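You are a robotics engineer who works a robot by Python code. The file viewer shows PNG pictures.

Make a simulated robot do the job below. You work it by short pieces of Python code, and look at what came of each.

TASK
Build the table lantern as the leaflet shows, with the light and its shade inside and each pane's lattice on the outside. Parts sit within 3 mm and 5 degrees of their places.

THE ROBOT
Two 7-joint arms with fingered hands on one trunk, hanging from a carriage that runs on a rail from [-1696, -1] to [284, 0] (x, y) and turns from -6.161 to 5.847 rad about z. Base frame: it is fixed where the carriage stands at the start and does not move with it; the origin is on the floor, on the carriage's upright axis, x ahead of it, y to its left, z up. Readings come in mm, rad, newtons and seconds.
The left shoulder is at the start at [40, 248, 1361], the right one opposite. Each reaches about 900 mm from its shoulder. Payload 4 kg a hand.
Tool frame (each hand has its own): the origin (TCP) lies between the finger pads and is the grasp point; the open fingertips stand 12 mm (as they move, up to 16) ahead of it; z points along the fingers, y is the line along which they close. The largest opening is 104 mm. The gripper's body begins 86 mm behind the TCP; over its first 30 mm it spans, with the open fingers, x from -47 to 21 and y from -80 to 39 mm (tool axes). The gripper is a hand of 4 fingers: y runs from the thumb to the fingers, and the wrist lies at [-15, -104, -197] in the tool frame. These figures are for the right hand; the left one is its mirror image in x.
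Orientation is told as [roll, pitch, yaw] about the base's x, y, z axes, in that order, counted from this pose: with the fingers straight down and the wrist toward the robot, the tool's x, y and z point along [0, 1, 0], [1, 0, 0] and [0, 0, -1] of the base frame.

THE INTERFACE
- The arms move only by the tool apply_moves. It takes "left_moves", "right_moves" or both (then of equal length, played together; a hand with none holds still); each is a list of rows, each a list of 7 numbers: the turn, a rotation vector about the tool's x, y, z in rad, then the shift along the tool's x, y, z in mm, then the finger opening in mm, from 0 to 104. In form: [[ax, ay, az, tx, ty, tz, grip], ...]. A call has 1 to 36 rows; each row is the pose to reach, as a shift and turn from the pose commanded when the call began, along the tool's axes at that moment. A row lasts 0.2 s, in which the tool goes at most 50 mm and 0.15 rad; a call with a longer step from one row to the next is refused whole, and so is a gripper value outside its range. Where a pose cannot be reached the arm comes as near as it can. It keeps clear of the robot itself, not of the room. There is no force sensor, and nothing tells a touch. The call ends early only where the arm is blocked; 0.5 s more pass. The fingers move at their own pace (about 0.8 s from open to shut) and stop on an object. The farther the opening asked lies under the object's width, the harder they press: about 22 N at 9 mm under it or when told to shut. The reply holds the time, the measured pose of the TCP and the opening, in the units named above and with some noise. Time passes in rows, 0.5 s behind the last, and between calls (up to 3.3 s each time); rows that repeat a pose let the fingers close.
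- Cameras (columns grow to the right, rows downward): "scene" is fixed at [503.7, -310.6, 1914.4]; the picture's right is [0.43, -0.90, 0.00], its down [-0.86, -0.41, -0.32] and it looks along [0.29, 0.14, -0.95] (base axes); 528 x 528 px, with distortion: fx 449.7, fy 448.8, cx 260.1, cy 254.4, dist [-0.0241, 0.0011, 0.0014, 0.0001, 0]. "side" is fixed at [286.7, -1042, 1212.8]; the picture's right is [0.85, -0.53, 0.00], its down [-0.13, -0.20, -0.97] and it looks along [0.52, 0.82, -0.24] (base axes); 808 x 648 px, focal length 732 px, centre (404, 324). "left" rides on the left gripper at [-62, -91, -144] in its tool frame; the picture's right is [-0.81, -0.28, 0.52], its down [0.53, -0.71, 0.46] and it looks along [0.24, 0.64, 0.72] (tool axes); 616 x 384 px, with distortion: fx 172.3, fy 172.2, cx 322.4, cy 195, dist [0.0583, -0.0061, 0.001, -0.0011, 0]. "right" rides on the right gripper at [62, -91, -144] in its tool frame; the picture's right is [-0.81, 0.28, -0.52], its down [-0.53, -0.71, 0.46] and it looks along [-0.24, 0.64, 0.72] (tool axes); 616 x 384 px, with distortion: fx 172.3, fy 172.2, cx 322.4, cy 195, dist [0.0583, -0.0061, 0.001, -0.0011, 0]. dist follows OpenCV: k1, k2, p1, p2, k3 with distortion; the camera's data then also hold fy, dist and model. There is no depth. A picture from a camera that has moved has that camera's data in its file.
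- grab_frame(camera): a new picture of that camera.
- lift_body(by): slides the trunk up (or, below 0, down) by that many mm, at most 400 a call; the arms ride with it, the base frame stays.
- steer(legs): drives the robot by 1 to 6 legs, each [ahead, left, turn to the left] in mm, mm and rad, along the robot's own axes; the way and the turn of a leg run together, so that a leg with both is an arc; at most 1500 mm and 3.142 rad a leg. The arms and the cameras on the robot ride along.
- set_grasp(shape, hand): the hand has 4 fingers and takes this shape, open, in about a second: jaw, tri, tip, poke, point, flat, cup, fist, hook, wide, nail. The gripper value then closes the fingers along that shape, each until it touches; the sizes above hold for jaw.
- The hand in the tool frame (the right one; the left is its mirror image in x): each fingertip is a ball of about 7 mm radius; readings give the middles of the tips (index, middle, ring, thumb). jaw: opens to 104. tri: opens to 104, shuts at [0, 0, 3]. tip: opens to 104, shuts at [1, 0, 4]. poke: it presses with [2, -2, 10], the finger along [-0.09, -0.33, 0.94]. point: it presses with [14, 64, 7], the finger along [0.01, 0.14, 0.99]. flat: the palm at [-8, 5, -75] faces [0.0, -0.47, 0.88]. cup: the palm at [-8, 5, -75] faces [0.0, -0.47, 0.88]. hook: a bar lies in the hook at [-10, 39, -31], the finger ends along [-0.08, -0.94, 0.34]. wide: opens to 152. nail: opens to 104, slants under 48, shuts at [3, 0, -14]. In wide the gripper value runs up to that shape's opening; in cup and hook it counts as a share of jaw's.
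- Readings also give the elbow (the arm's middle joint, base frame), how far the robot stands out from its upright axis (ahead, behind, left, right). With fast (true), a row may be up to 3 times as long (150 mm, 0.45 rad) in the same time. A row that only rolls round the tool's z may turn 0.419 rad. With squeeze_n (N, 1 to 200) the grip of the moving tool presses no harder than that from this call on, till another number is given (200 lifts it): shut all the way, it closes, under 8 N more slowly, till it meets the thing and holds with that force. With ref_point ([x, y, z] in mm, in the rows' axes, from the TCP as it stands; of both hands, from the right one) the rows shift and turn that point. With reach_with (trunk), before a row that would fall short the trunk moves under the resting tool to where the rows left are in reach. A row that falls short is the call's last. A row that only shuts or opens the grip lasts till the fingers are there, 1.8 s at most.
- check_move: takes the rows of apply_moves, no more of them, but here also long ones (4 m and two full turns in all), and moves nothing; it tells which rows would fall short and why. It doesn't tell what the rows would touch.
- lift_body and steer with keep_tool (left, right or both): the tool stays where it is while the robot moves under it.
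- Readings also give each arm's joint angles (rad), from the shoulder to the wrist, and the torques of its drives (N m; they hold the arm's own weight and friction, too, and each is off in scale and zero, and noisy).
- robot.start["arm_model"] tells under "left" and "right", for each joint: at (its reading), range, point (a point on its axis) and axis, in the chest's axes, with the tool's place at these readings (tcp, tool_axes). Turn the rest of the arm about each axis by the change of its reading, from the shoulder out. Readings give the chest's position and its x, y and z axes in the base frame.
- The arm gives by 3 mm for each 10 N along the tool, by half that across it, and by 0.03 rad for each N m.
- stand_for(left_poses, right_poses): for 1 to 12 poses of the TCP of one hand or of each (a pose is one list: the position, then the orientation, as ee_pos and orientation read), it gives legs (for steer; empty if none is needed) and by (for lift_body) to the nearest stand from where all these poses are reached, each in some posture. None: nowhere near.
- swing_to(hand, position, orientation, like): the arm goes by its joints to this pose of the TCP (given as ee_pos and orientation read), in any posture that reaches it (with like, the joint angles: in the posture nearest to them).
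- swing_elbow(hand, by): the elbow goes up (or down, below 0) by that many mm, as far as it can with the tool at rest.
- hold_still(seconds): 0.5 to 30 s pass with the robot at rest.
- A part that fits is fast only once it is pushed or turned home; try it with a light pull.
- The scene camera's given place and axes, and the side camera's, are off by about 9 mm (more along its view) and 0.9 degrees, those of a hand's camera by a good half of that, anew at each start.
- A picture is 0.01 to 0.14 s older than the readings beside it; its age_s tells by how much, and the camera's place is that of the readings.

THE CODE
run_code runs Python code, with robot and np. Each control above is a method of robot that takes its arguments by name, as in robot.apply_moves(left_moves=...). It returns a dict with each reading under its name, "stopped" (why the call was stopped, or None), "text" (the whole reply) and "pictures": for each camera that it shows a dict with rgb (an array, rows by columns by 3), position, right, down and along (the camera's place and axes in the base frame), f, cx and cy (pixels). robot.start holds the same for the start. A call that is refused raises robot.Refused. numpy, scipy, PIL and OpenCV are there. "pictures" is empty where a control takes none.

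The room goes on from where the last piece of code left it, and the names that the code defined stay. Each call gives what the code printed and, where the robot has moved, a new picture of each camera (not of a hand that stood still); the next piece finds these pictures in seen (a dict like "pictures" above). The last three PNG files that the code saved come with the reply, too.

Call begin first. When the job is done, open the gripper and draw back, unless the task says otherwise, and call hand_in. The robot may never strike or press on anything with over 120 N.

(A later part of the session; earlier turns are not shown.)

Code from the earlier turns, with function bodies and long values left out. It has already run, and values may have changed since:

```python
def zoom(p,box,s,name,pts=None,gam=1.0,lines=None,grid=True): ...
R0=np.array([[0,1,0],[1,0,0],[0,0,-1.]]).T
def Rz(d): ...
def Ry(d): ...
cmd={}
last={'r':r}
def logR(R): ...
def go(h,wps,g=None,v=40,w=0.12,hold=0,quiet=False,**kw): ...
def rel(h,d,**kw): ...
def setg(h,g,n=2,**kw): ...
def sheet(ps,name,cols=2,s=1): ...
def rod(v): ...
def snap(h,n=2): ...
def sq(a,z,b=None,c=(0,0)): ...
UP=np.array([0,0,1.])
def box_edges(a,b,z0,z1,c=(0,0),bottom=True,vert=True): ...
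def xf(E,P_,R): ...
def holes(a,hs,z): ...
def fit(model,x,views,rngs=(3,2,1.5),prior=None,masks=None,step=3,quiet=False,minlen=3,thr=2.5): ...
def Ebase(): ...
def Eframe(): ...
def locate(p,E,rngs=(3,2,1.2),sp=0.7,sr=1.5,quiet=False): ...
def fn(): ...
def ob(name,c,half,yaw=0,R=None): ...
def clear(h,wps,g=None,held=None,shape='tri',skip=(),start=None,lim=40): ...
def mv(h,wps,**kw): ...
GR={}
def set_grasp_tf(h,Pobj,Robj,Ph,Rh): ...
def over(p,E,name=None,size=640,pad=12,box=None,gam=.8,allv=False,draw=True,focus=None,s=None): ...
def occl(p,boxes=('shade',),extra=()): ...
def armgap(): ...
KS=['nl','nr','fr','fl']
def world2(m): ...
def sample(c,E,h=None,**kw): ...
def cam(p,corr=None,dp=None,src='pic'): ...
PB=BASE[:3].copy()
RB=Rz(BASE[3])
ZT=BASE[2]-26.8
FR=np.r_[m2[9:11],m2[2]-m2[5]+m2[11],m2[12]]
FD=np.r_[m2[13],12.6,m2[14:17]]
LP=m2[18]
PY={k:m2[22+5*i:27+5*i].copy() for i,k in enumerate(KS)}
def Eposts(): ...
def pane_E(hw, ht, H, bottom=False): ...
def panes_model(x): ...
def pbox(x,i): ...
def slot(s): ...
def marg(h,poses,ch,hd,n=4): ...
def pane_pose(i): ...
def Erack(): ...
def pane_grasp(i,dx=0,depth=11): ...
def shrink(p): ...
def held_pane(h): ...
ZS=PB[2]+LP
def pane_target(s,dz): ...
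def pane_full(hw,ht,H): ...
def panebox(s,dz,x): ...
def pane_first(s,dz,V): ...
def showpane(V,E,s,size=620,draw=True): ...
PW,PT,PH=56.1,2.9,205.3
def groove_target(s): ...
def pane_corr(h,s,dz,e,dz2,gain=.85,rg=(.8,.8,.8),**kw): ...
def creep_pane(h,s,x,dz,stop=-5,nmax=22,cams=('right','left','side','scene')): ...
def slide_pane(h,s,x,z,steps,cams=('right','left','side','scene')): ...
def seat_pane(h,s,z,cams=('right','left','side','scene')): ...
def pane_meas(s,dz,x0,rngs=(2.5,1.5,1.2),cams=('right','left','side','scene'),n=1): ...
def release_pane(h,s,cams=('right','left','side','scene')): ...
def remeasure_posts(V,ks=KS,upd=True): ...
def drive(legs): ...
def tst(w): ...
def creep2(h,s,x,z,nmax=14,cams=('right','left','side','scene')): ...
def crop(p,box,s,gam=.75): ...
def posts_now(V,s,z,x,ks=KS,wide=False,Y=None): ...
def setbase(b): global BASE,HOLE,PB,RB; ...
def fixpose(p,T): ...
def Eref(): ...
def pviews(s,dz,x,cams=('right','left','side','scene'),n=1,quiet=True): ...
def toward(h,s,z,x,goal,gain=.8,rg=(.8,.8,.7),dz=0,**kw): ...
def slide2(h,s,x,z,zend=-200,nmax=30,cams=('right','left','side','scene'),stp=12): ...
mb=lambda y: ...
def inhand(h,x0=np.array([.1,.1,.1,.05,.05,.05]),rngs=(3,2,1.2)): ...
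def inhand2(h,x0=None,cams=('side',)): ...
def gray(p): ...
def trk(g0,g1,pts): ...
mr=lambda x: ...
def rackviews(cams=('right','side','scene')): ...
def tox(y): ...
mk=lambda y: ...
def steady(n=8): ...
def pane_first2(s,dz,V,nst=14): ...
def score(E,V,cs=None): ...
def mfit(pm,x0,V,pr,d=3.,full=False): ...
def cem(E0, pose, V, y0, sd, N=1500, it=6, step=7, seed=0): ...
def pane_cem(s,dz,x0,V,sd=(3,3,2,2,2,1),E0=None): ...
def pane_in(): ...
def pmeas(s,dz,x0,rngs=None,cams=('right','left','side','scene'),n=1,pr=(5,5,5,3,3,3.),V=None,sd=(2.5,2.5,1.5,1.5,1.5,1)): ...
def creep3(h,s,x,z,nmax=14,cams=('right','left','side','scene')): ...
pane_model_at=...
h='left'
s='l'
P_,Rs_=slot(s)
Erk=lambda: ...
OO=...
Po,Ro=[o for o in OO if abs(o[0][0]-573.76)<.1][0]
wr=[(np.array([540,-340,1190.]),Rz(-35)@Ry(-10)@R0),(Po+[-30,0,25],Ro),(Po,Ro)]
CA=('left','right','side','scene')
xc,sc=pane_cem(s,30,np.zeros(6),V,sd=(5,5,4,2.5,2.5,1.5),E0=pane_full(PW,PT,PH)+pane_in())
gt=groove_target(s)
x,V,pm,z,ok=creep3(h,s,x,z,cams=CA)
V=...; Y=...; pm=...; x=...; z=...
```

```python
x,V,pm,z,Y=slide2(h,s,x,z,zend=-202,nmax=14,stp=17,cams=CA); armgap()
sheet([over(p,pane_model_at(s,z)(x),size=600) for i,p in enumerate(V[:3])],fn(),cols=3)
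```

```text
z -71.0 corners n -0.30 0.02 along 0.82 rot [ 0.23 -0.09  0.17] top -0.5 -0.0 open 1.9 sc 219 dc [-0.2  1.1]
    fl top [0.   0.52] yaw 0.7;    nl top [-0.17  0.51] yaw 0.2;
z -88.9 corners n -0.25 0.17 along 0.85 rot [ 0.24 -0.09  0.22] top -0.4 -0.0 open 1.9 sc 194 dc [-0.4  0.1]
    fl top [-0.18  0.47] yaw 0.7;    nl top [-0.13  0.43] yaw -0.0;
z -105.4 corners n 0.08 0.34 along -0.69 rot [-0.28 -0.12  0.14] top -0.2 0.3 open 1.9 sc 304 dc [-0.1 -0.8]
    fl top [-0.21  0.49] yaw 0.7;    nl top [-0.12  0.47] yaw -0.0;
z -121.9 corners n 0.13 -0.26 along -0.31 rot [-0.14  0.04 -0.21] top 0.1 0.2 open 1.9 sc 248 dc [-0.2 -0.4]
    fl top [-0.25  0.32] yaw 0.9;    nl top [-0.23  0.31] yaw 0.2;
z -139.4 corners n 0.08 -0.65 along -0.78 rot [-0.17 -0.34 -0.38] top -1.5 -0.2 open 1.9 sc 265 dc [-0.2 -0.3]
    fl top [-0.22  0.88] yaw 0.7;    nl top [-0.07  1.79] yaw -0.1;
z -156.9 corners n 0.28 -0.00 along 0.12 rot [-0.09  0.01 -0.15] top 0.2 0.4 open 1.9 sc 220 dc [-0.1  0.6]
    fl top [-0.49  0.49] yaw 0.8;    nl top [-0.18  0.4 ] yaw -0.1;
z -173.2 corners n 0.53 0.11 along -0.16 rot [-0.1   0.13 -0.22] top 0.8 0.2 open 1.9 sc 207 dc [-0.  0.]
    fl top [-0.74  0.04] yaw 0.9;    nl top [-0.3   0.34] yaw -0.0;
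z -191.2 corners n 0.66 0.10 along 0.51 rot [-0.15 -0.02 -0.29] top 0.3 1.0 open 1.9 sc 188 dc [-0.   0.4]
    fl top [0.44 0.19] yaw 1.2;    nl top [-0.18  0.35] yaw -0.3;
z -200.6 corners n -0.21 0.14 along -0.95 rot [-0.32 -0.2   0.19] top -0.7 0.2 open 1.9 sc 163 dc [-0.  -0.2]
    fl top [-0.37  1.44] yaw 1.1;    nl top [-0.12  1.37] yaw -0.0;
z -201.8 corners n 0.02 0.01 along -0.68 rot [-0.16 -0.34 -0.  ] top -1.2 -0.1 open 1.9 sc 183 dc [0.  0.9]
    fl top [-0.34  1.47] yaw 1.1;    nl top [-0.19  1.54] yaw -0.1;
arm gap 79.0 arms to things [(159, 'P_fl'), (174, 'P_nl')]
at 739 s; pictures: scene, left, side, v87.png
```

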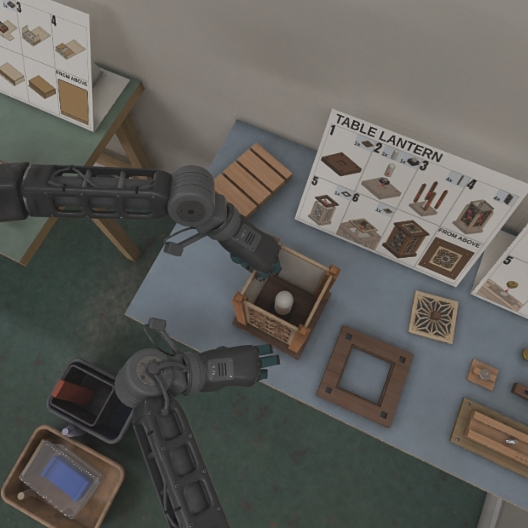

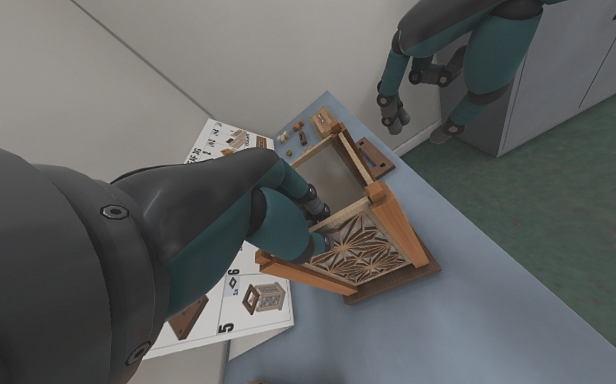

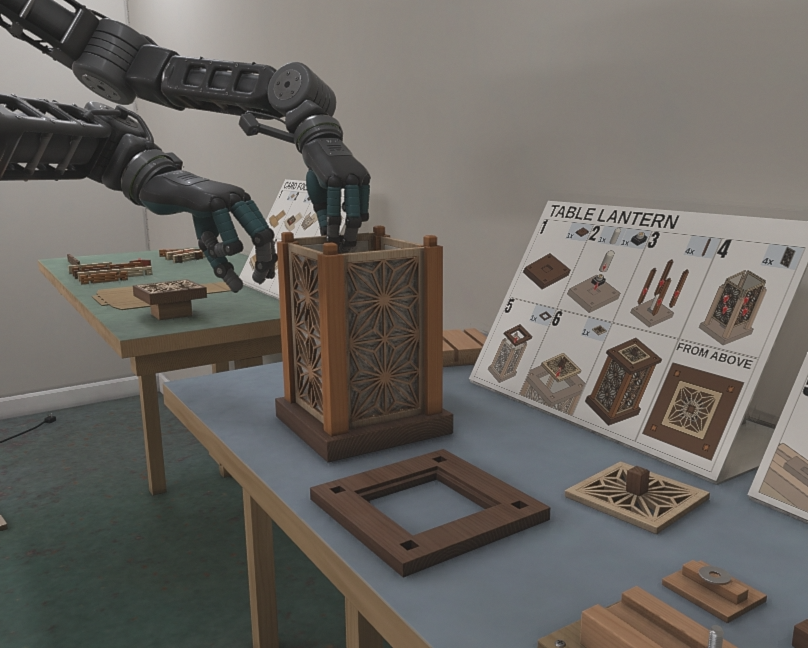

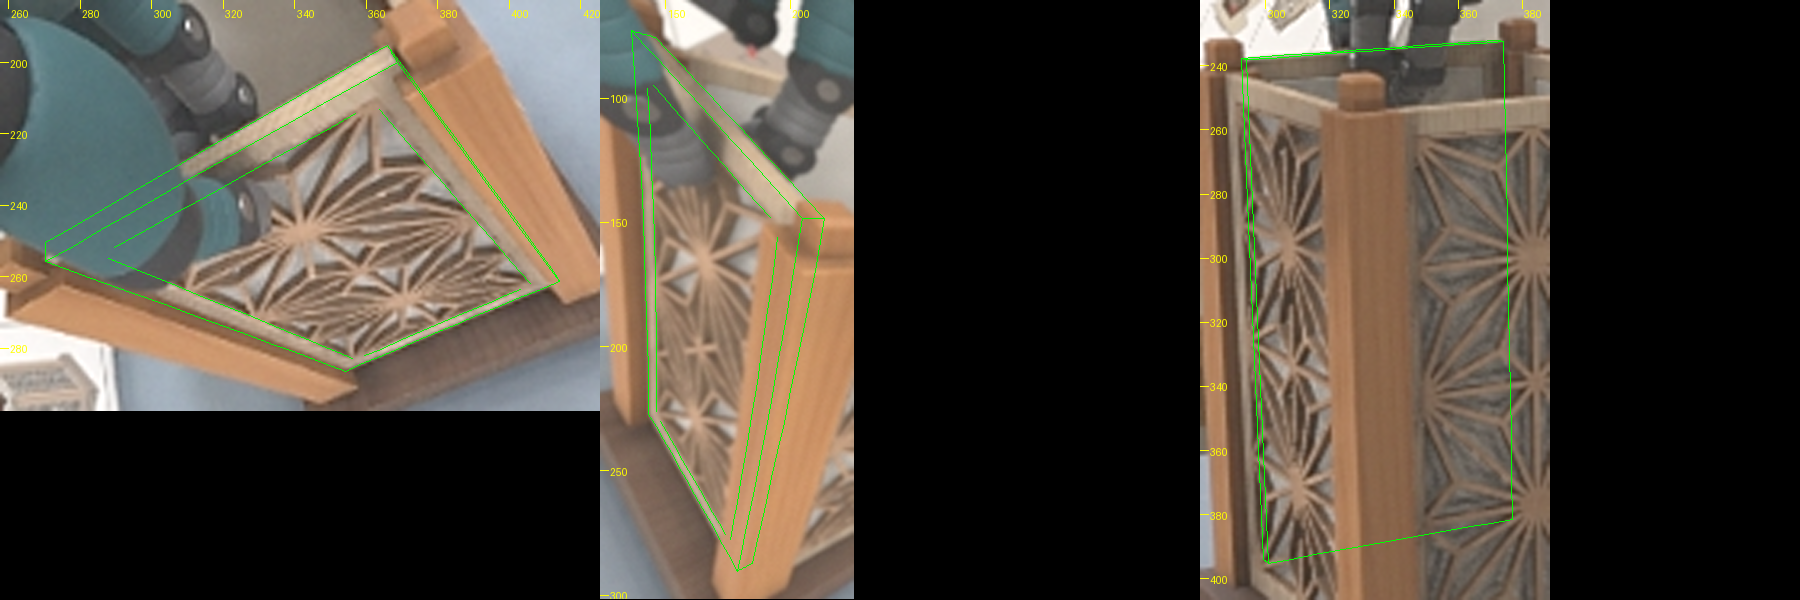

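```python
rel(h,Rs_@[.7,0,-5.8],v=1.5,hold=2,quiet=True)
x,e,V,pm=pmeas(s,-LP,x,sd=(.7,.7,.5,.7,.7,1.2),cams=CA)
if x[2]<1.8:
    setg(h,28,n=3); rel(h,[0,0,90],v=10,hold=1)
    x,e,V,pm=pmeas(s,-LP,x,n=2,sd=(.5,.5,.3,.5,.5,.8),cams=CA)
    a_,b_=slot(s); ob('W_'+s,a_+[0,0,PH/2],(3,54,PH/2),R=b_)
    Y=posts_now(V,None,0,x)
    Ew=sum([[e_ for e_ in xf(pane_full(PW-3,PT,PH),slot(s_)[0],slot(s_)[1])[:4]] for s_ in 'nrfl'],[])
    ftop=[np.r_[PB[:2],ZS]+RB@[a,b,c] for a in(-80,80) for b in(-80,80) for c in(-15,15)]
    sheet([over(p,Ew,size=900,focus=ftop,pad=4) for p in V],fn(),cols=2)
```

```text
z -206.7 corners n 0.60 0.52 along 0.16 rot [-0.11  0.2  -0.04] top 1.3 0.5 open 1.9 sc 171 dc [-0.   0.9]
left at [ 717.05 -208.44 1079.8 ] err [-1.85 -0.36 -1.9 ] [-0.04  0.17  0.07] open 28.7 q [ 0.93  0.32 -1.22  1.14  1.4  -0.81 -0.69]
left at [ 717.05 -208.44 1169.8 ] err [-2.45 -0.86 -0.7 ] [-0.04 -0.11  0.09] open 28.7 q [ 1.03  0.39 -1.2   1.32  1.38 -0.93 -0.52]
z -206.9 corners n 0.42 0.54 along -0.02 rot [-0.25  0.08  0.06] top 0.8 0.9 open 28.7 sc 205 dc [0.6 0.9]
    nl top [-0.27  0.35] yaw 0.0;    nr top [-0.47  0.46] yaw -0.4;    fr top [-0.84 -0.3 ] yaw 0.4;    fl top [-0.02  0.29] yaw 1.3;
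at 744 s; pictures: scene, left, side, v88.png
```

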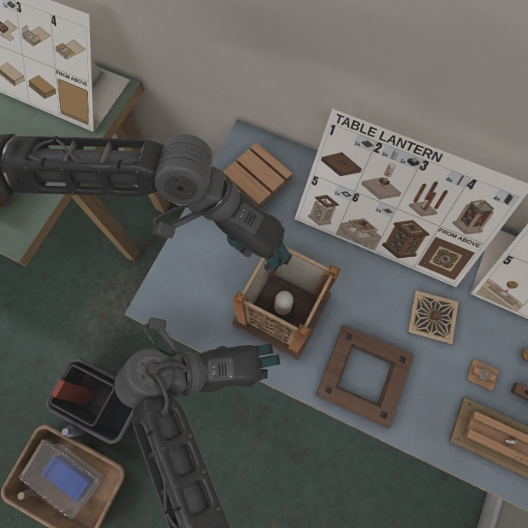

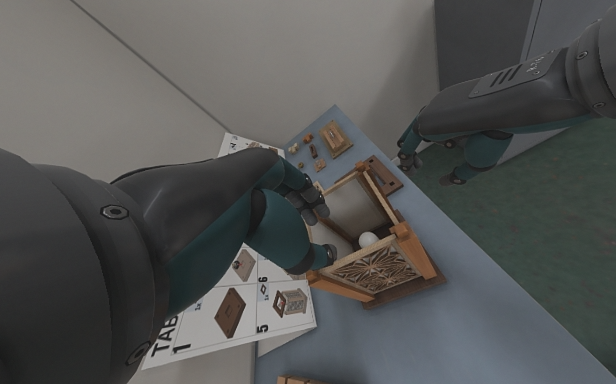

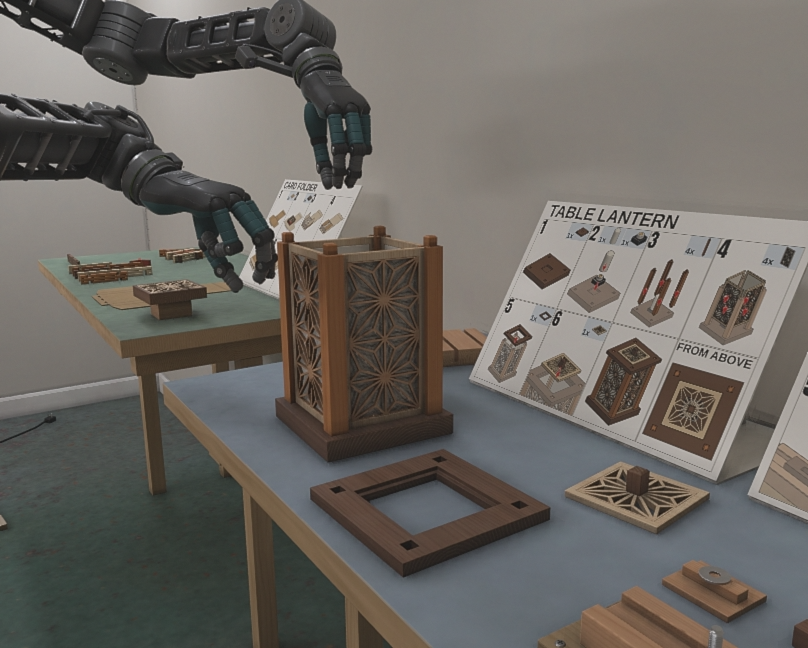

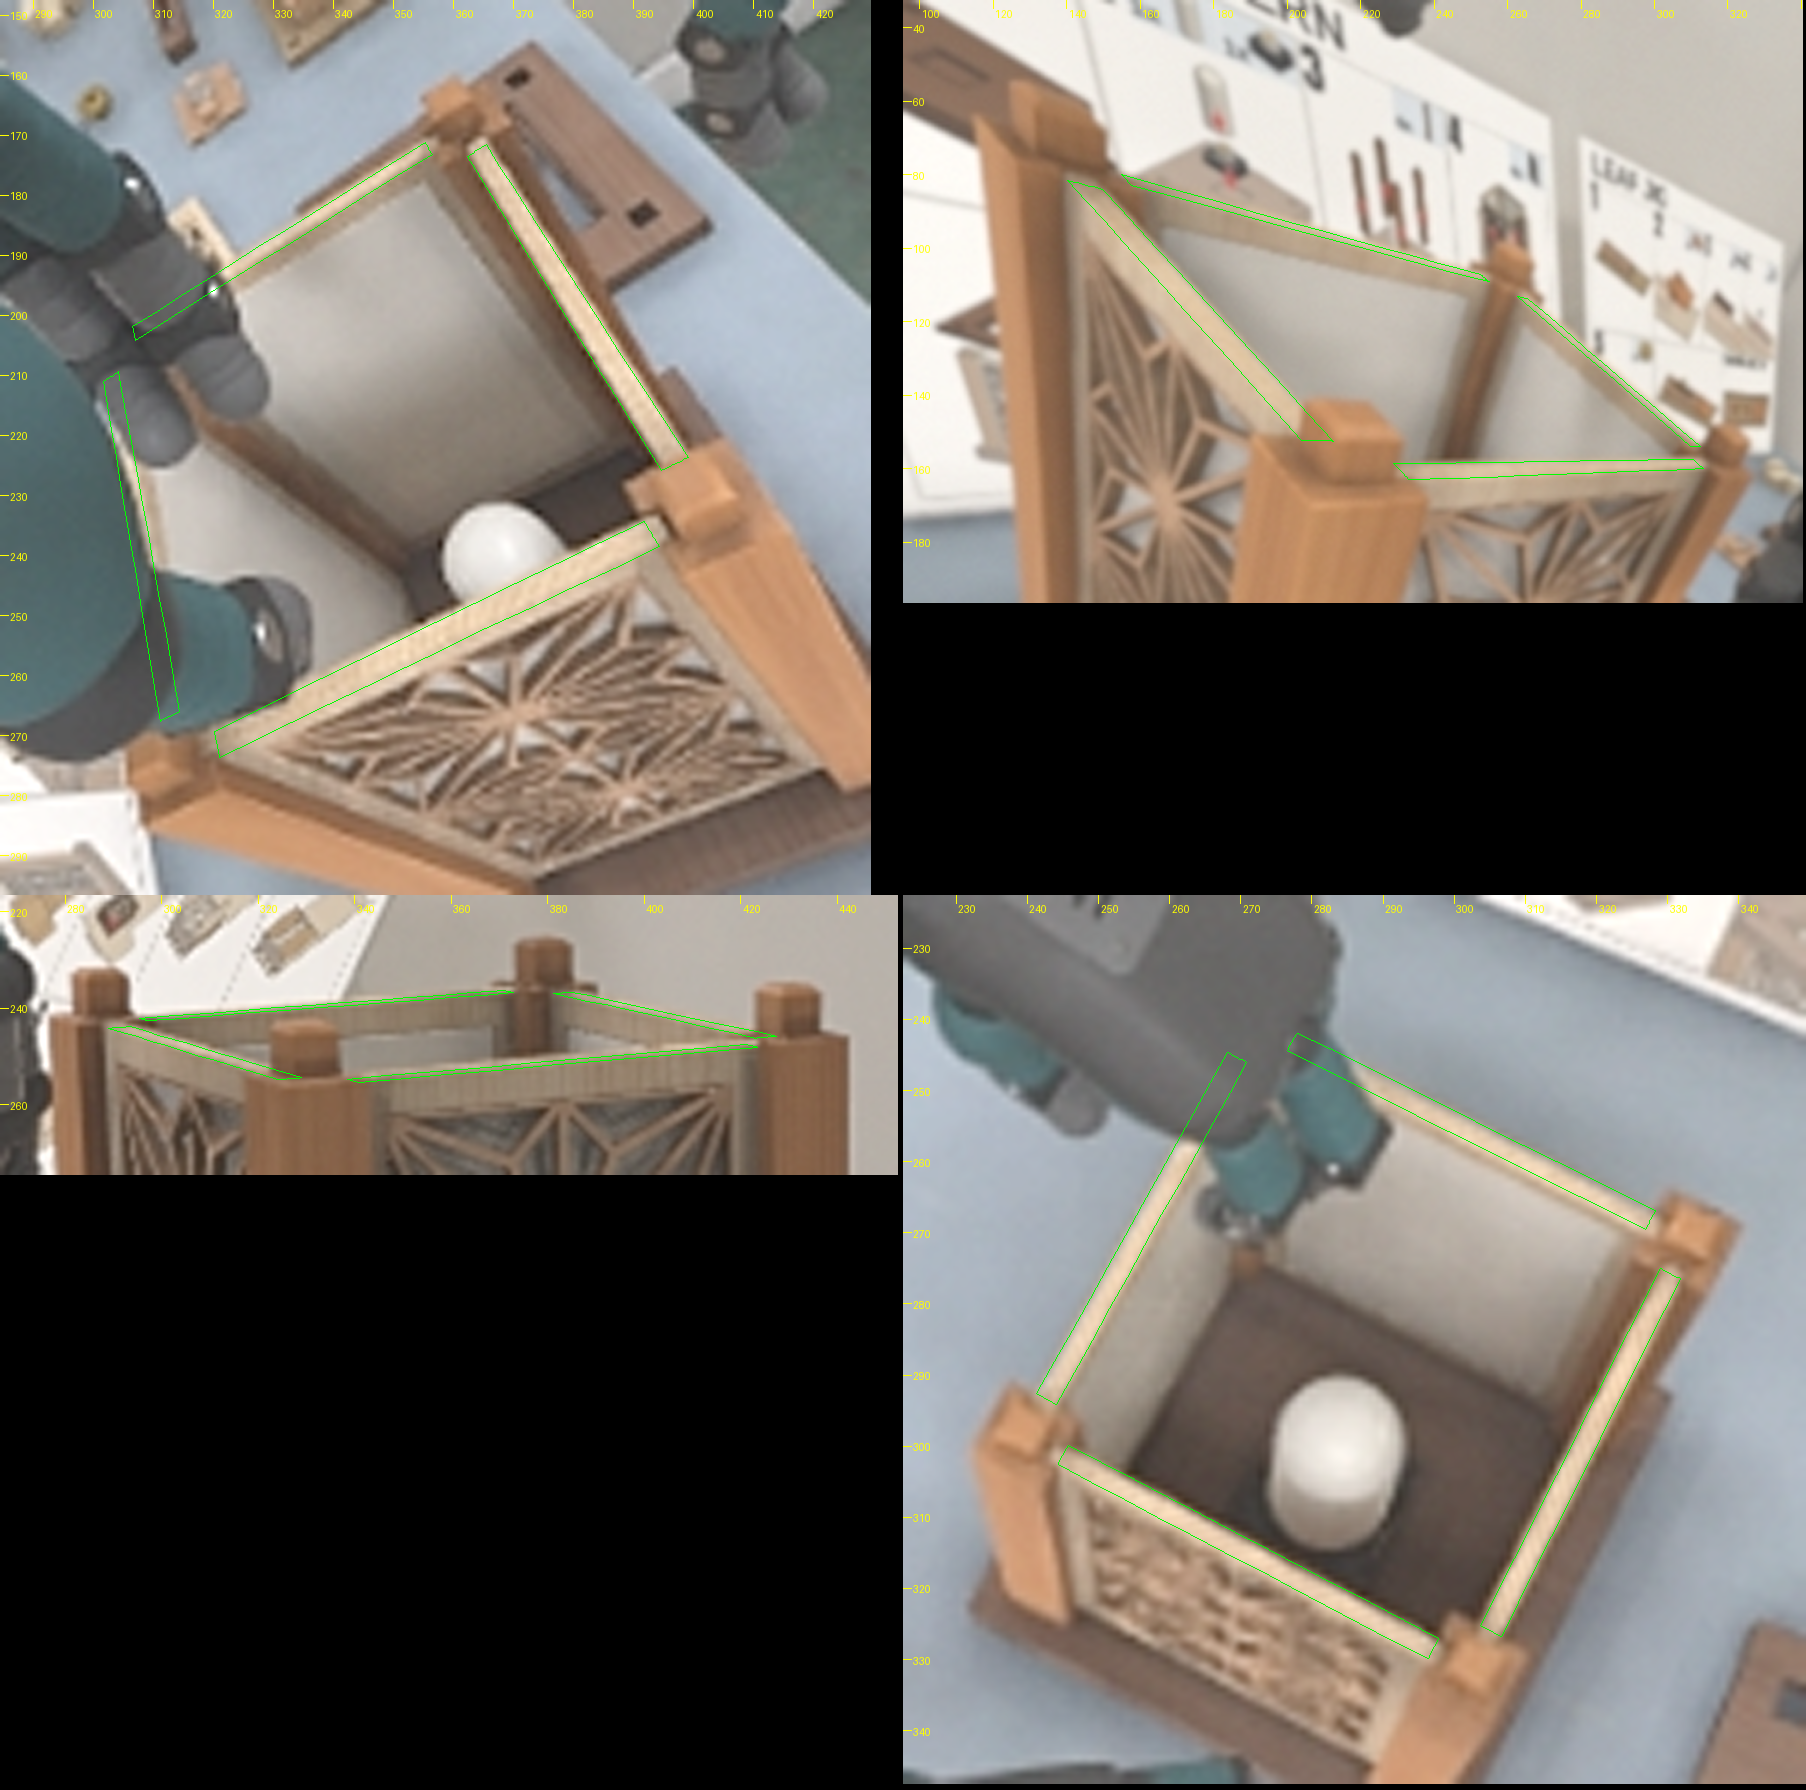

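```python
LOCK={}; GOODP=list(KS); PY.update(Y); HH='right'
wl=[(np.array([700,-120,1230.]),Rz(-75)@R0),(np.array([660,20,1230.]),Rz(-40)@R0)]
clear('left',wl); mv('left',wl,v=30)
h='right'; print(FR,FD)
RF=Rz(FR[3]); Pf=np.array(FR[:3])
Pg=np.r_[(Pf+RF@[-66.3,0,0])[:2],ZT+12]; Rg=RF@R0
wr=[(Po+[-40,0,20],Ro),(np.array([520,-400,1100.]),Rz(-25)@Ry(-5)@R0),(Pg+[0,0,110],Rg),(Pg+[0,0,45],Rg)]
clear(h,wr,g=58); print(tst(wr+[(Pg,Rg)]))
mv(h,wr,v=30,g=58,hold=2); armgap()
p=shrink(occl(snap(h,3))); T=locate(p,Eframe()+Ebase()[:12]+Eposts())
zoom(p,(200,130,420,330),5,fn(),gam=.7)
over(p,Eframe(),fn(),size=1000)
```

```text
clear: []
left at [ 660.   20. 1230.] err [-1.5 -3.5 -1.3] [ 0.07  0.09 -0.11] open 29.0 q [ 0.86  1.1  -1.1   2.26  0.78 -1.14  0.8 ]
[ 655.89 -499.6   874.89    1.67] [84.92 12.6  63.89  6.28 52.31]
clear: [(('hand', 'frame'), (33.6, [590.0, -502.0, 919.0]))]
every row is in reach
right at [ 589.62 -501.53  918.63] err [ 1.68 -0.87  3.97] [-0.17 -0.18 -0.01] open 57.4 q [ 0.84  0.8  -1.58  1.1   1.2  -0.22  0.14]
arm gap 377.0 arms to things [(390, 'P_nl'), (189, 'P_nr')]
true-cmd [ 1.39 -1.2   3.6 ] [-6.7  -3.84 -1.03] meas-cmd [ 1.77 -0.69  3.34] n 653 med 0.22
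at 751 s; pictures: scene, right, left, side, v89.png, v90.png
```

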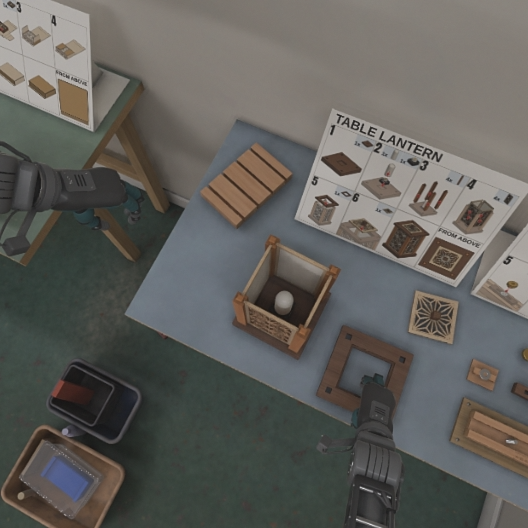

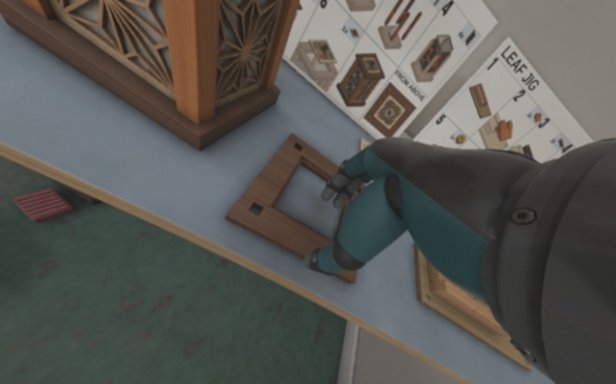

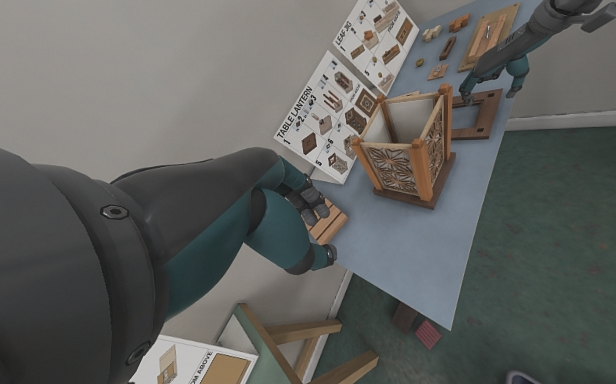

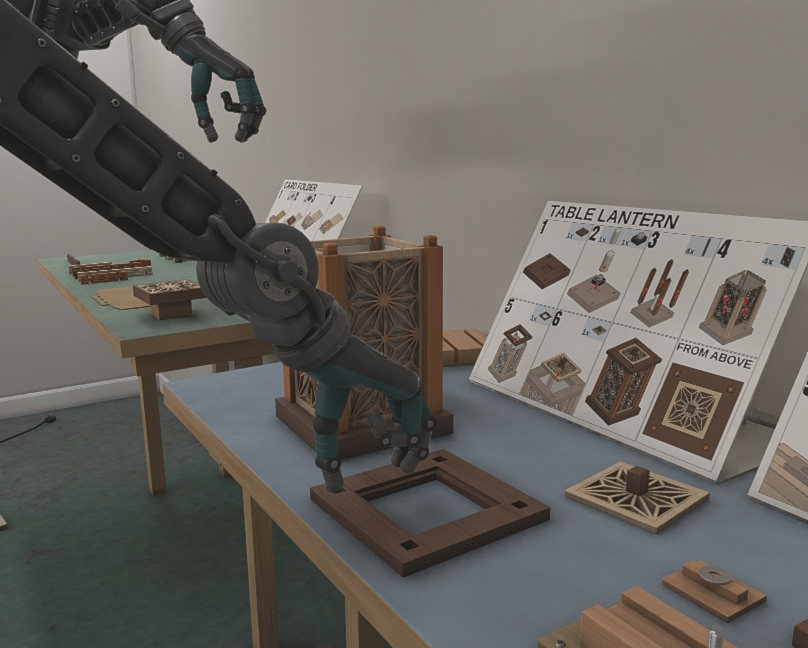

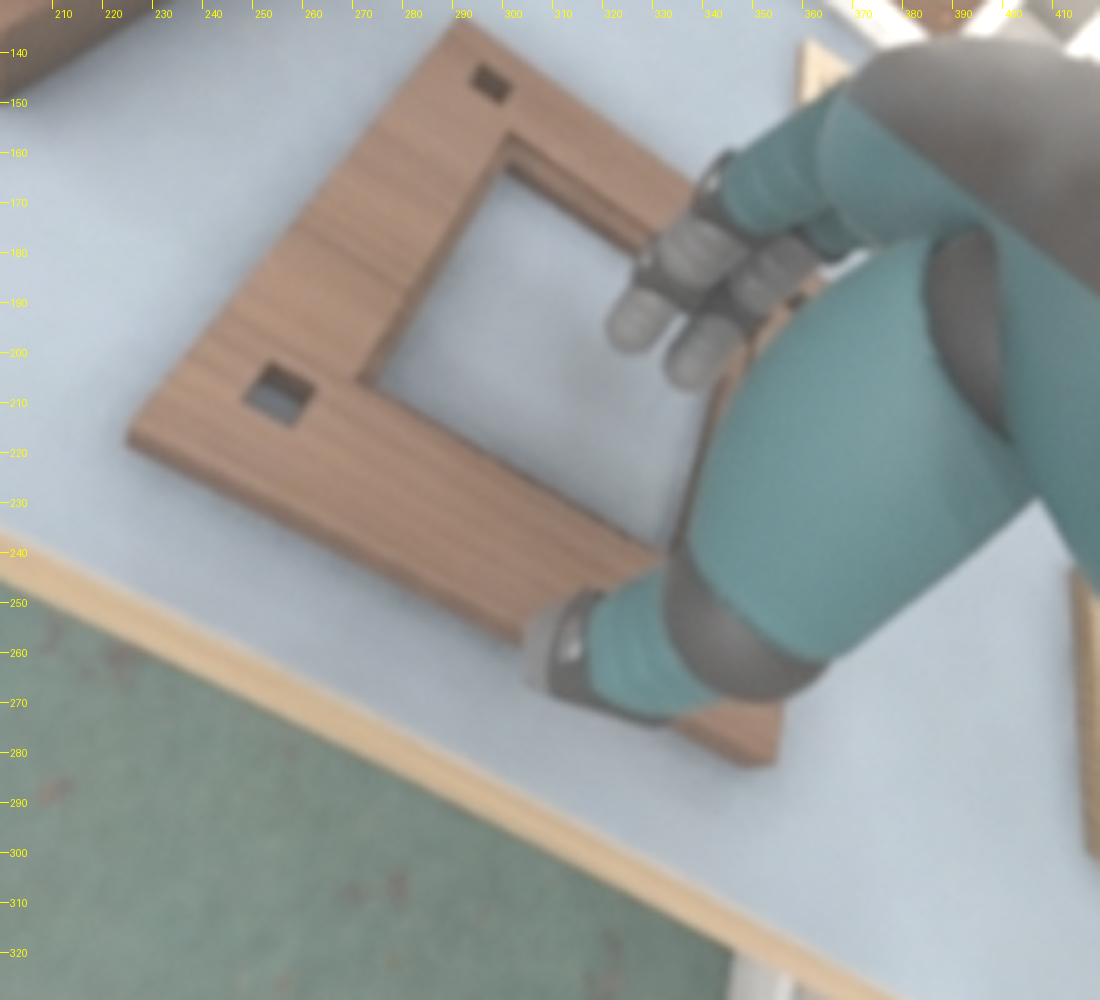

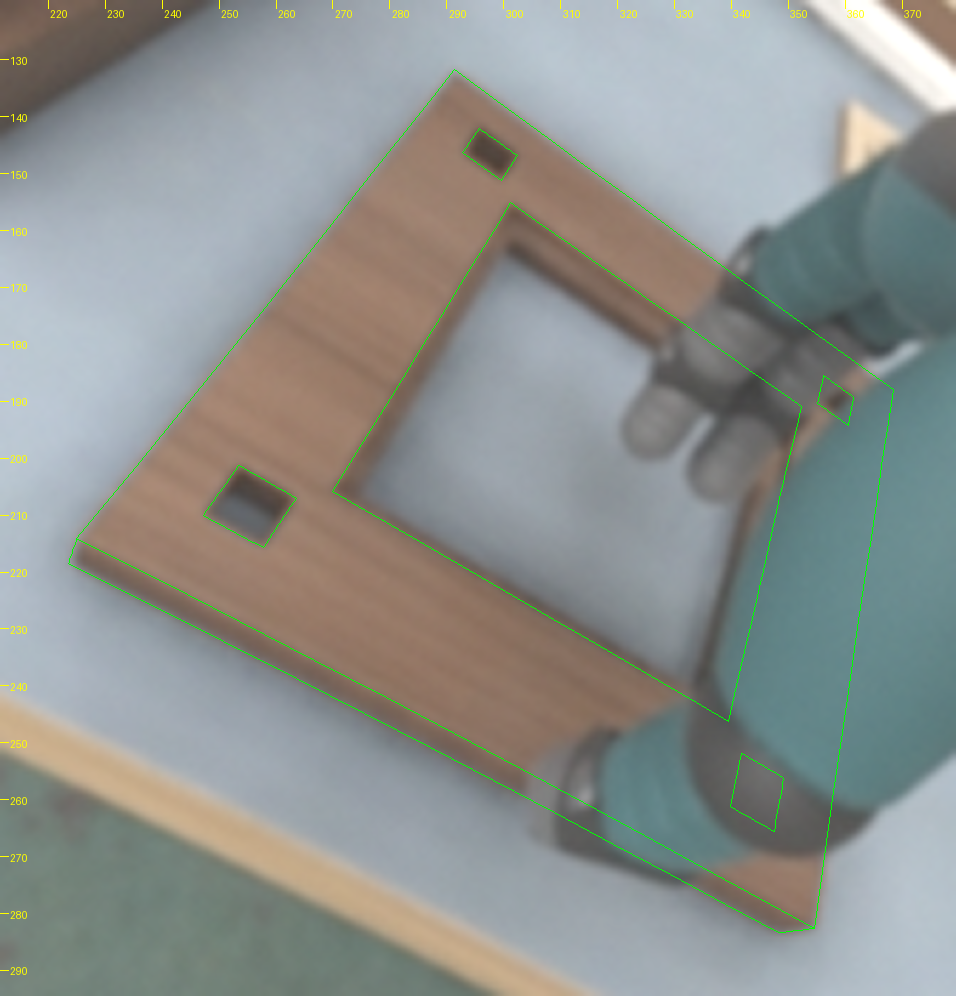

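```python
Vf=[p]+[shrink(occl(snap(c,3))) for c in('side','scene')]
def frame_E(half=84.92,th=12.8,rb=52.31,ih=47.5,dp=6.):
    E=box_edges(half,half,-th,0)+holes(63.95,6.28,0)+[(A,B,UP,UP) for A,B,n in sq(rb,0)]
    E+=[(A,B,UP,UP) for A,B,n in sq(ih,-dp)]+[(A,B,-n,-n) for A,B,n in sq(ih,-th)]+[(A,B,-n,-n) for A,B,n in sq(rb,-dp)]
    return E
mf=lambda y:xf(frame_E(y[4],y[5],y[6],y[7],y[8]),np.array(y[:3]),Rz(y[3]))
yf=fit(mf,[*FR,84.92,12.8,52.31,47.5,6.],Vf,rngs=(2,1.5,1.2))
def lid_E(half=51.5,th=6.,kh=9.,kz=24.): return box_edges(half,half,-th,0)+box_edges(kh,kh,0,kz)
ml=lambda y:xf(lid_E(y[4],y[5],y[6],y[7]),np.array(y[:3]),Rz(y[3]))
yl=np.array([845,-598,ZT+6,12,51.5,6,9,24.])
sheet([over(Vf[1],mf(yf),size=900),over(Vf[1],ml(yl),size=900),over(Vf[0],mf(yf),size=700),over(Vf[2],ml(yl),size=700)],fn(),cols=2)
```

```text
fit [ 655.88 -499.48  874.85    1.71   84.95   12.84   52.34   46.65    4.75] sd [0.03 0.03 0.03 0.02 0.03 0.04 0.03 0.04 0.04] n [258, 565, 238] med 0.17
at 751 s; pictures: v91.png
```

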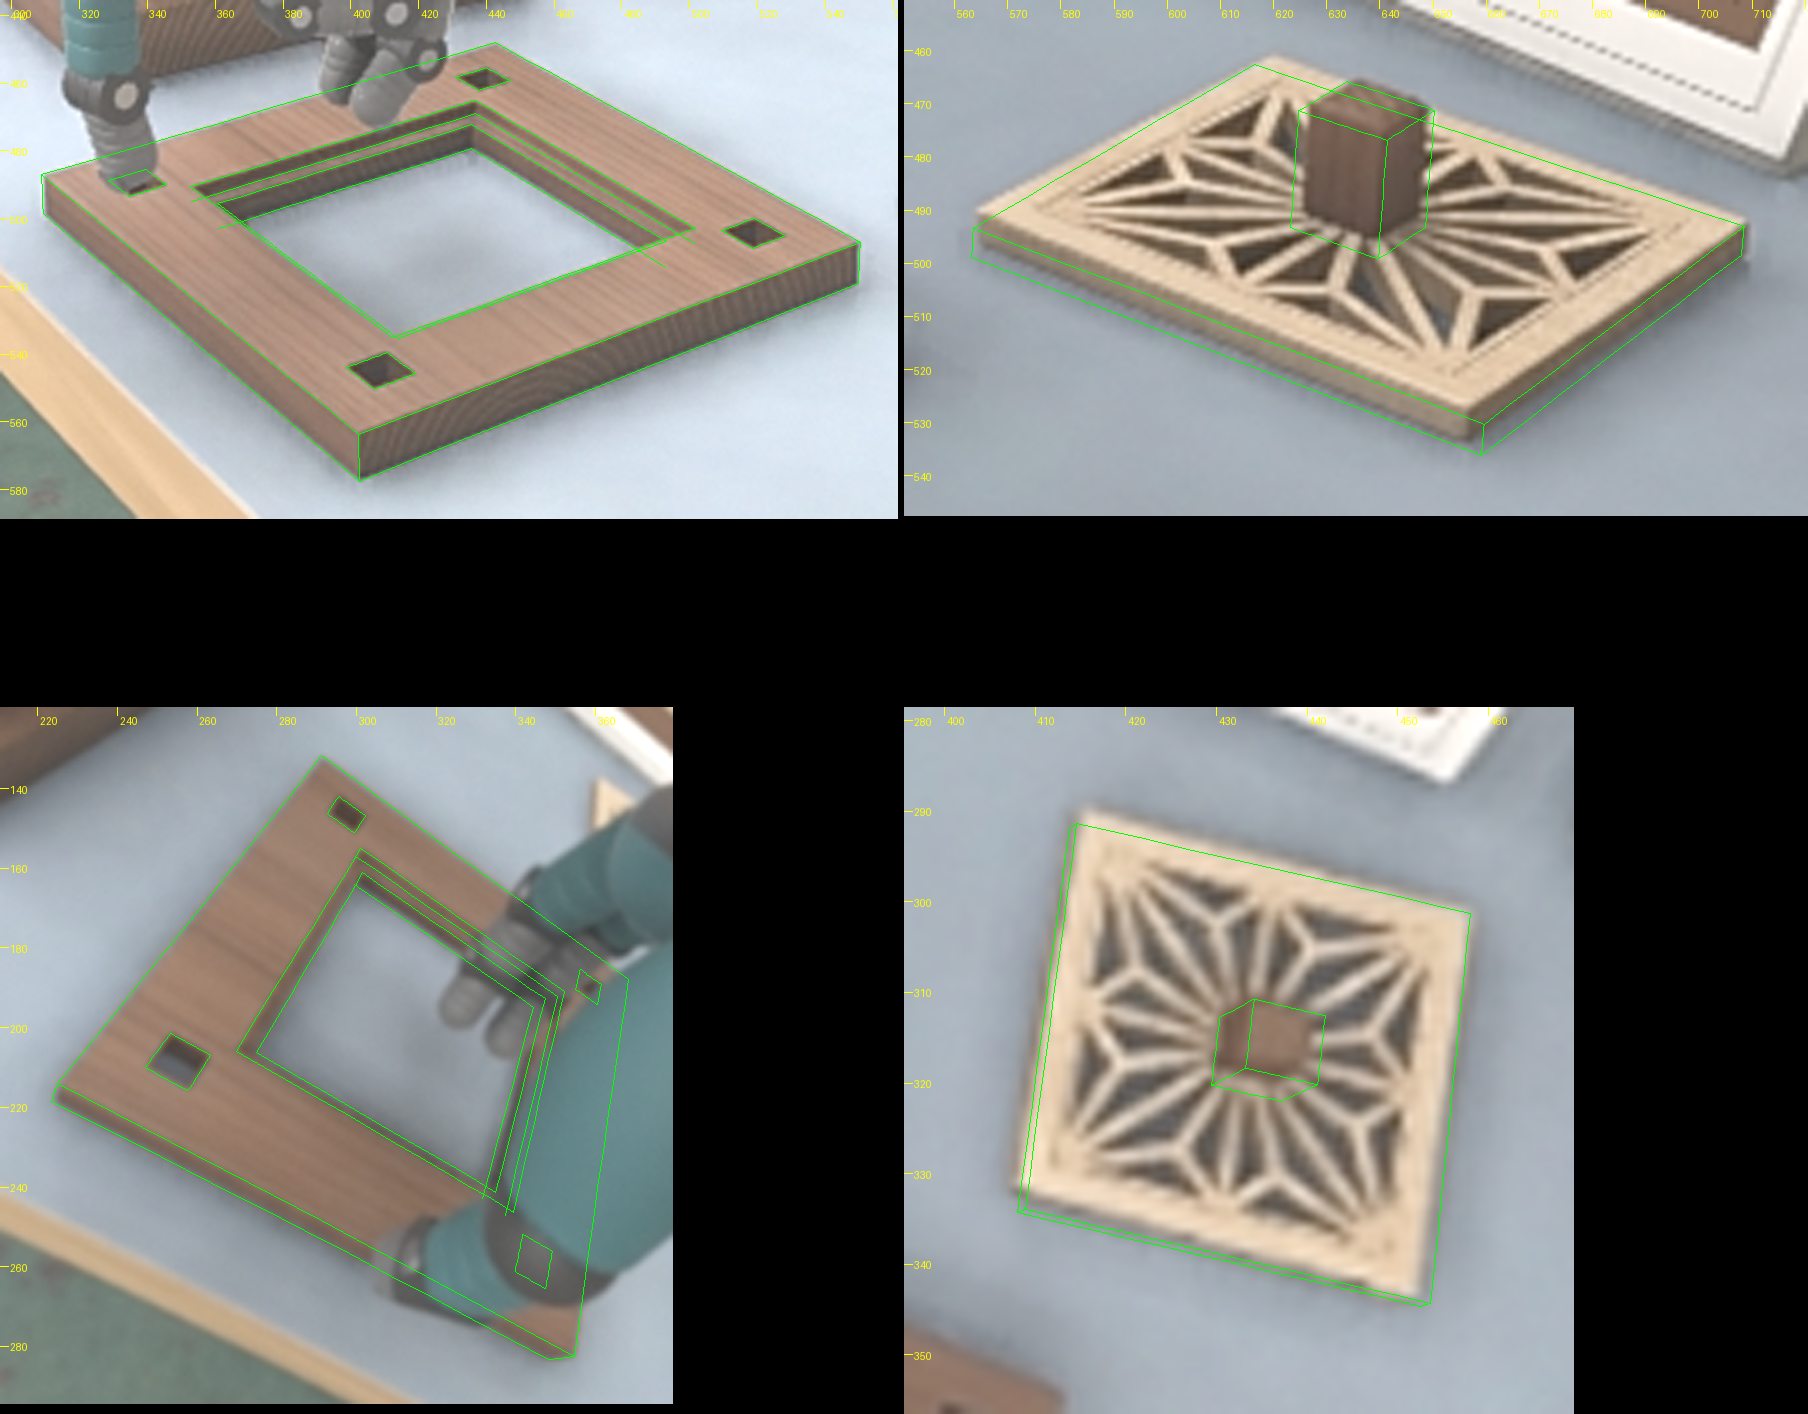

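```python
yl=fit(ml,[848,-595,ZT+6.4,12,51.5,6,7.6,22.],Vf[1:],rngs=(3,2,1.5,1.2)); YL=yl.copy()
FE=frame_E(84.95,12.9,52.34,46.65,4.9)
Pf=yf[:3].copy(); RF=Rz(yf[3]); ZTF=Pf[2]-12.9
print(last['r']['right_fingertips'])
Pg=np.r_[(Pf+RF@[-65.8-.5,0,0])[:2],ZTF+1.2+7+3.5]; Rg=RF@R0; print(Pg)
Ef=lambda:xf(FE,Pf,RF)
e=T[0]-cmd[h][0]; er=logR(T[1]@cmd[h][1].T)
go(h,[(Pg-e+[0,0,7],rod(-er)@Rg)],v=8,hold=2)
p=shrink(occl(snap(h,2))); T=locate(p,Ef()+Ebase()[:12]+Eposts()); print('true-goal',T[0]-Pg,np.degrees(logR(T[1]@Rg.T)))
print([ (T[0]+T[1]@np.array(t)).round(1) for t in last['r']['right_fingertips']])
sheet([over(Vf[1],ml(yl),size=900),over(p,Ef(),size=800)],fn(),cols=2)
```

```text
fit [ 847.48 -596.27  868.64    9.61   51.2     7.43    7.78   22.92] sd [0.11 0.09 0.07 0.07 0.04 0.06 0.06 0.14] n [185, 88] med 0.15
[[8.8, 35.7, 4.1], [-8.0, 36.3, 4.2], [-24.5, -6.6, -54.4], [-0.2, -37.7, 3.0]]
[ 589.61 -501.45  873.65]
right at [ 588.22 -500.25  877.05] err [-0.72 -4.25  2.05] [-0.16 -0.1  -0.11] open 57.4 q [ 0.77  0.68 -1.55  0.89  1.64 -0.17 -0.34]
true-cmd [-0.26 -3.68  2.47] [-3.73 -3.6  -2.38] meas-cmd [-0.72 -3.08  2.  ] n 556 med 0.16
true-goal [-1.65 -2.48  5.87] [ 0.17  0.01 -0.08]
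[array([ 623.4, -494.1,  875.4]), array([ 624.5, -510.9,  875.3]), array([ 582.1, -528.8,  933.8]), array([ 550.3, -505.2,  876.5])]
at 752 s; pictures: scene, right, side, v92.png
```

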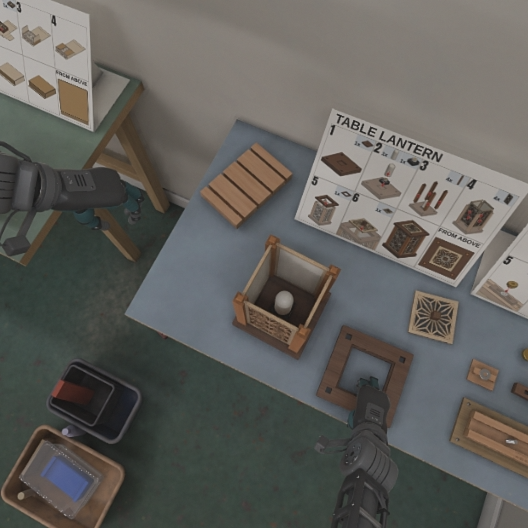

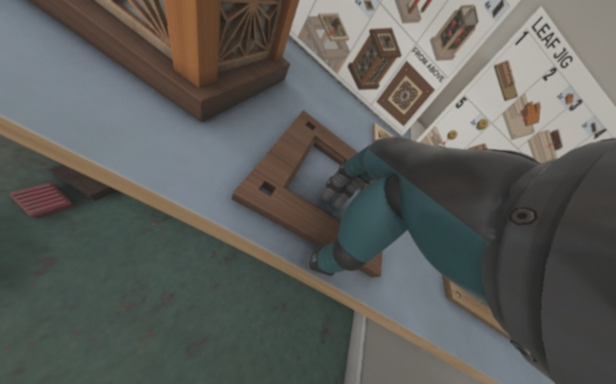

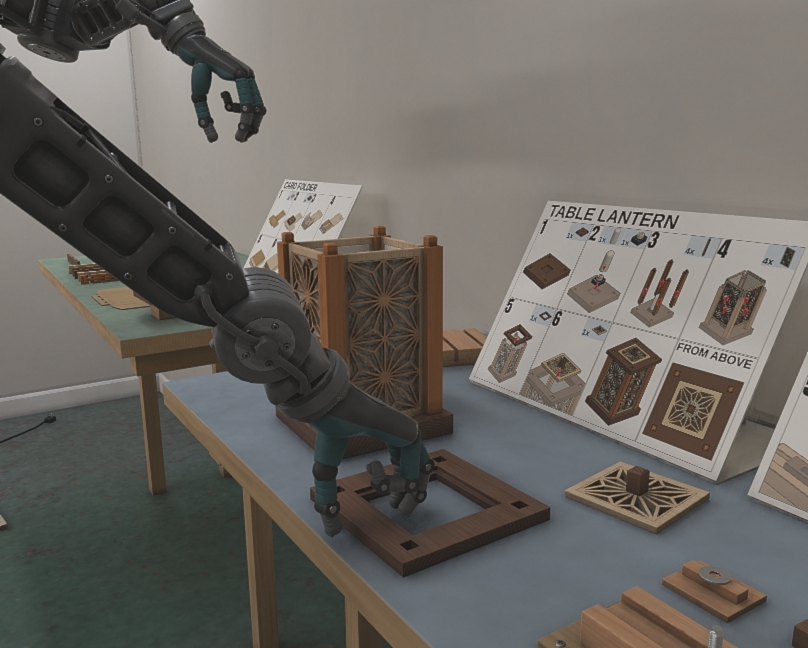

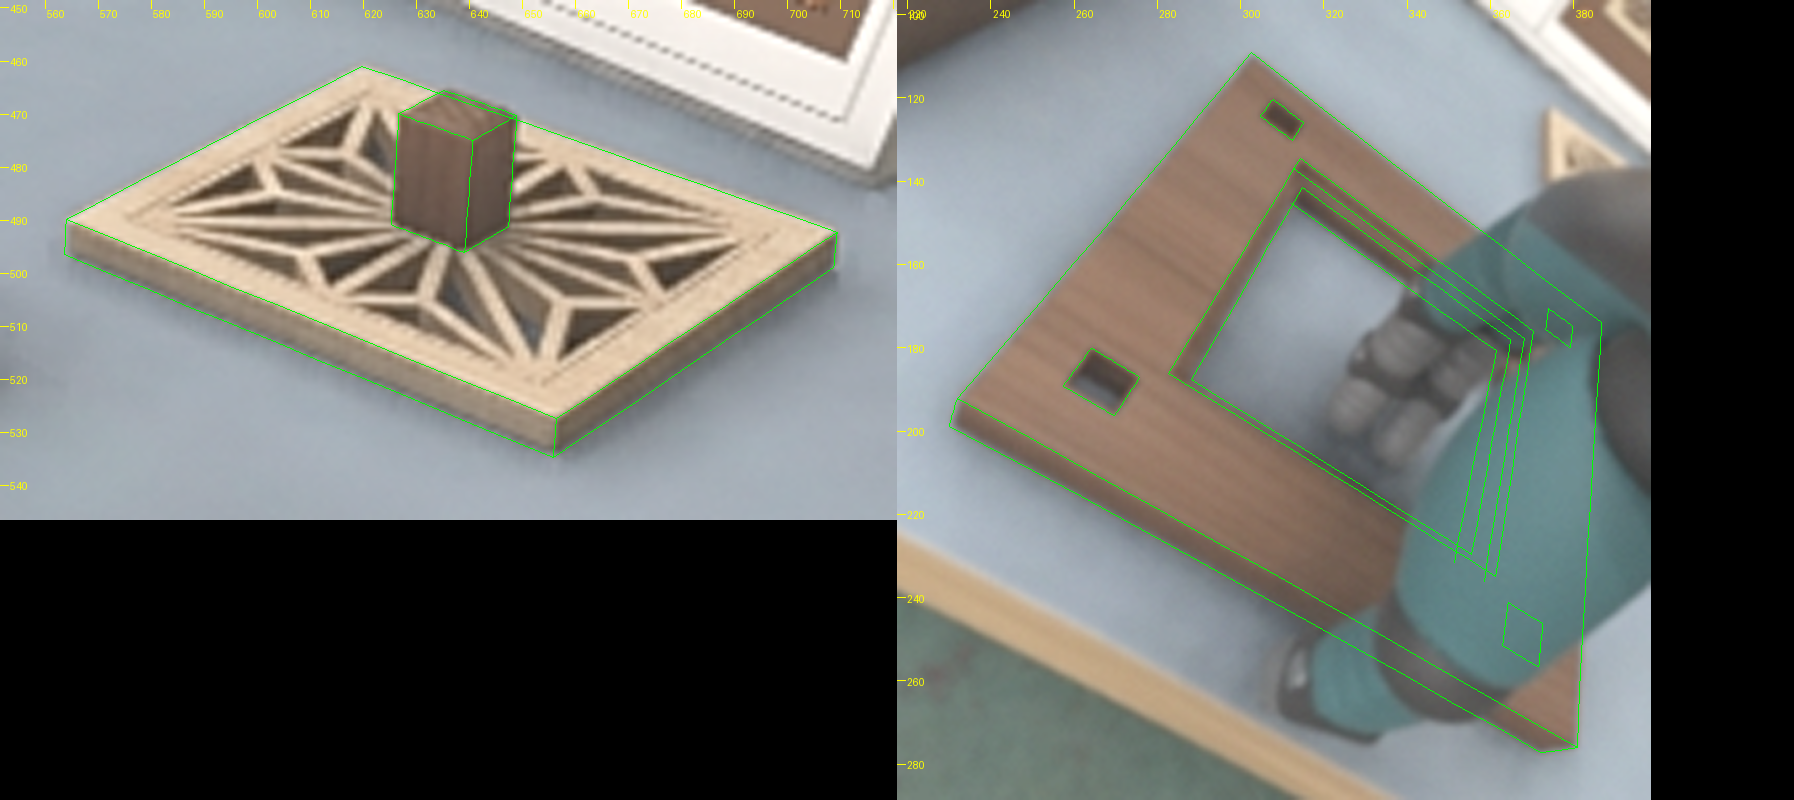

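```python
Pg=np.r_[(Pf+RF@[-65.,0,0])[:2],874.0]
for i in range(3):
    d=Pg-T[0]
    if np.linalg.norm(d)<.7: break
    rel(h,d*(.8 if i==0 else .6),v=2,hold=2,quiet=True); p=shrink(occl(snap(h,2))); T=locate(p,Ef()+Ebase()[:12]+Eposts(),quiet=True); print('true-goal',T[0]-Pg)
setg(h,46,n=2,squeeze_n=20); r=setg(h,0,n=7); print(r[h+'_fingertips'])
p=shrink(occl(snap(h,2))); T=locate(p,Ebase()[:12]+Eposts()+Ef())
set_grasp_tf(h,Pf,RF,*T); print(GR[h])
rel(h,[0,0,8],v=2,hold=2); pa=snap('side',2); r=rel(h,[0,0,17],v=5,hold=3); print(r[h+'_fingertips']); pb=snap('side',2)
sheet([zoom(q,(290,400,570,590),3.3,None,gam=.7) for q in(pa,pb)],fn(),cols=2)
```

```text
true-goal [-1.02 -0.63  1.21]
true-goal [-0.12 -0.15  1.01]
true-goal [-0.05 -0.13  0.01]
right at [ 591.27 -497.77  871.3 ] err [-0.47 -4.13  2.8 ] [-0.16 -0.1  -0.11] open 46.0 q [ 0.75  0.66 -1.51  0.85  1.67 -0.18 -0.4 ]
right at [ 591.27 -497.77  871.3 ] err [ 0.63 -4.33  5.8 ] [-0.08 -0.78 -0.16] open 29.3 q [ 0.75  0.67 -1.51  0.87  1.67 -0.17 -0.41]
[[7.7, 19.2, 3.3], [-8.9, 21.1, 2.9], [-25.1, -5.9, -64.2], [0.8, -24.2, 2.3]]
true-cmd [-1.27 -4.11  5.17] [ -0.37 -16.04  -6.37] meas-cmd [ 0.85 -3.97  5.21] n 572 med 0.21
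(array([ 0.77, 65.9 ,  2.44]), array([[ 0.01,  1.  ,  0.01],
       [ 1.  , -0.01,  0.01],
       [ 0.01,  0.01, -1.  ]]))
right at [ 591.27 -497.77  879.3 ] err [-0.17 -4.43  3.2 ] [-0.04 -0.15 -0.16] open 26.0 q [ 0.81  0.68 -1.61  0.9   1.64 -0.16 -0.29]
right at [ 591.27 -497.77  896.3 ] err [-0.17 -3.23  3.  ] [-0.16 -0.16 -0.11] open 24.2 q [ 0.86  0.73 -1.68  0.99  1.44 -0.16 -0.04]
[[7.1, 11.1, -0.4], [-8.0, 22.4, 3.7], [-25.2, -4.7, -66.5], [0.8, -10.6, -0.2]]
at 761 s; pictures: scene, right, side, v93.png
```

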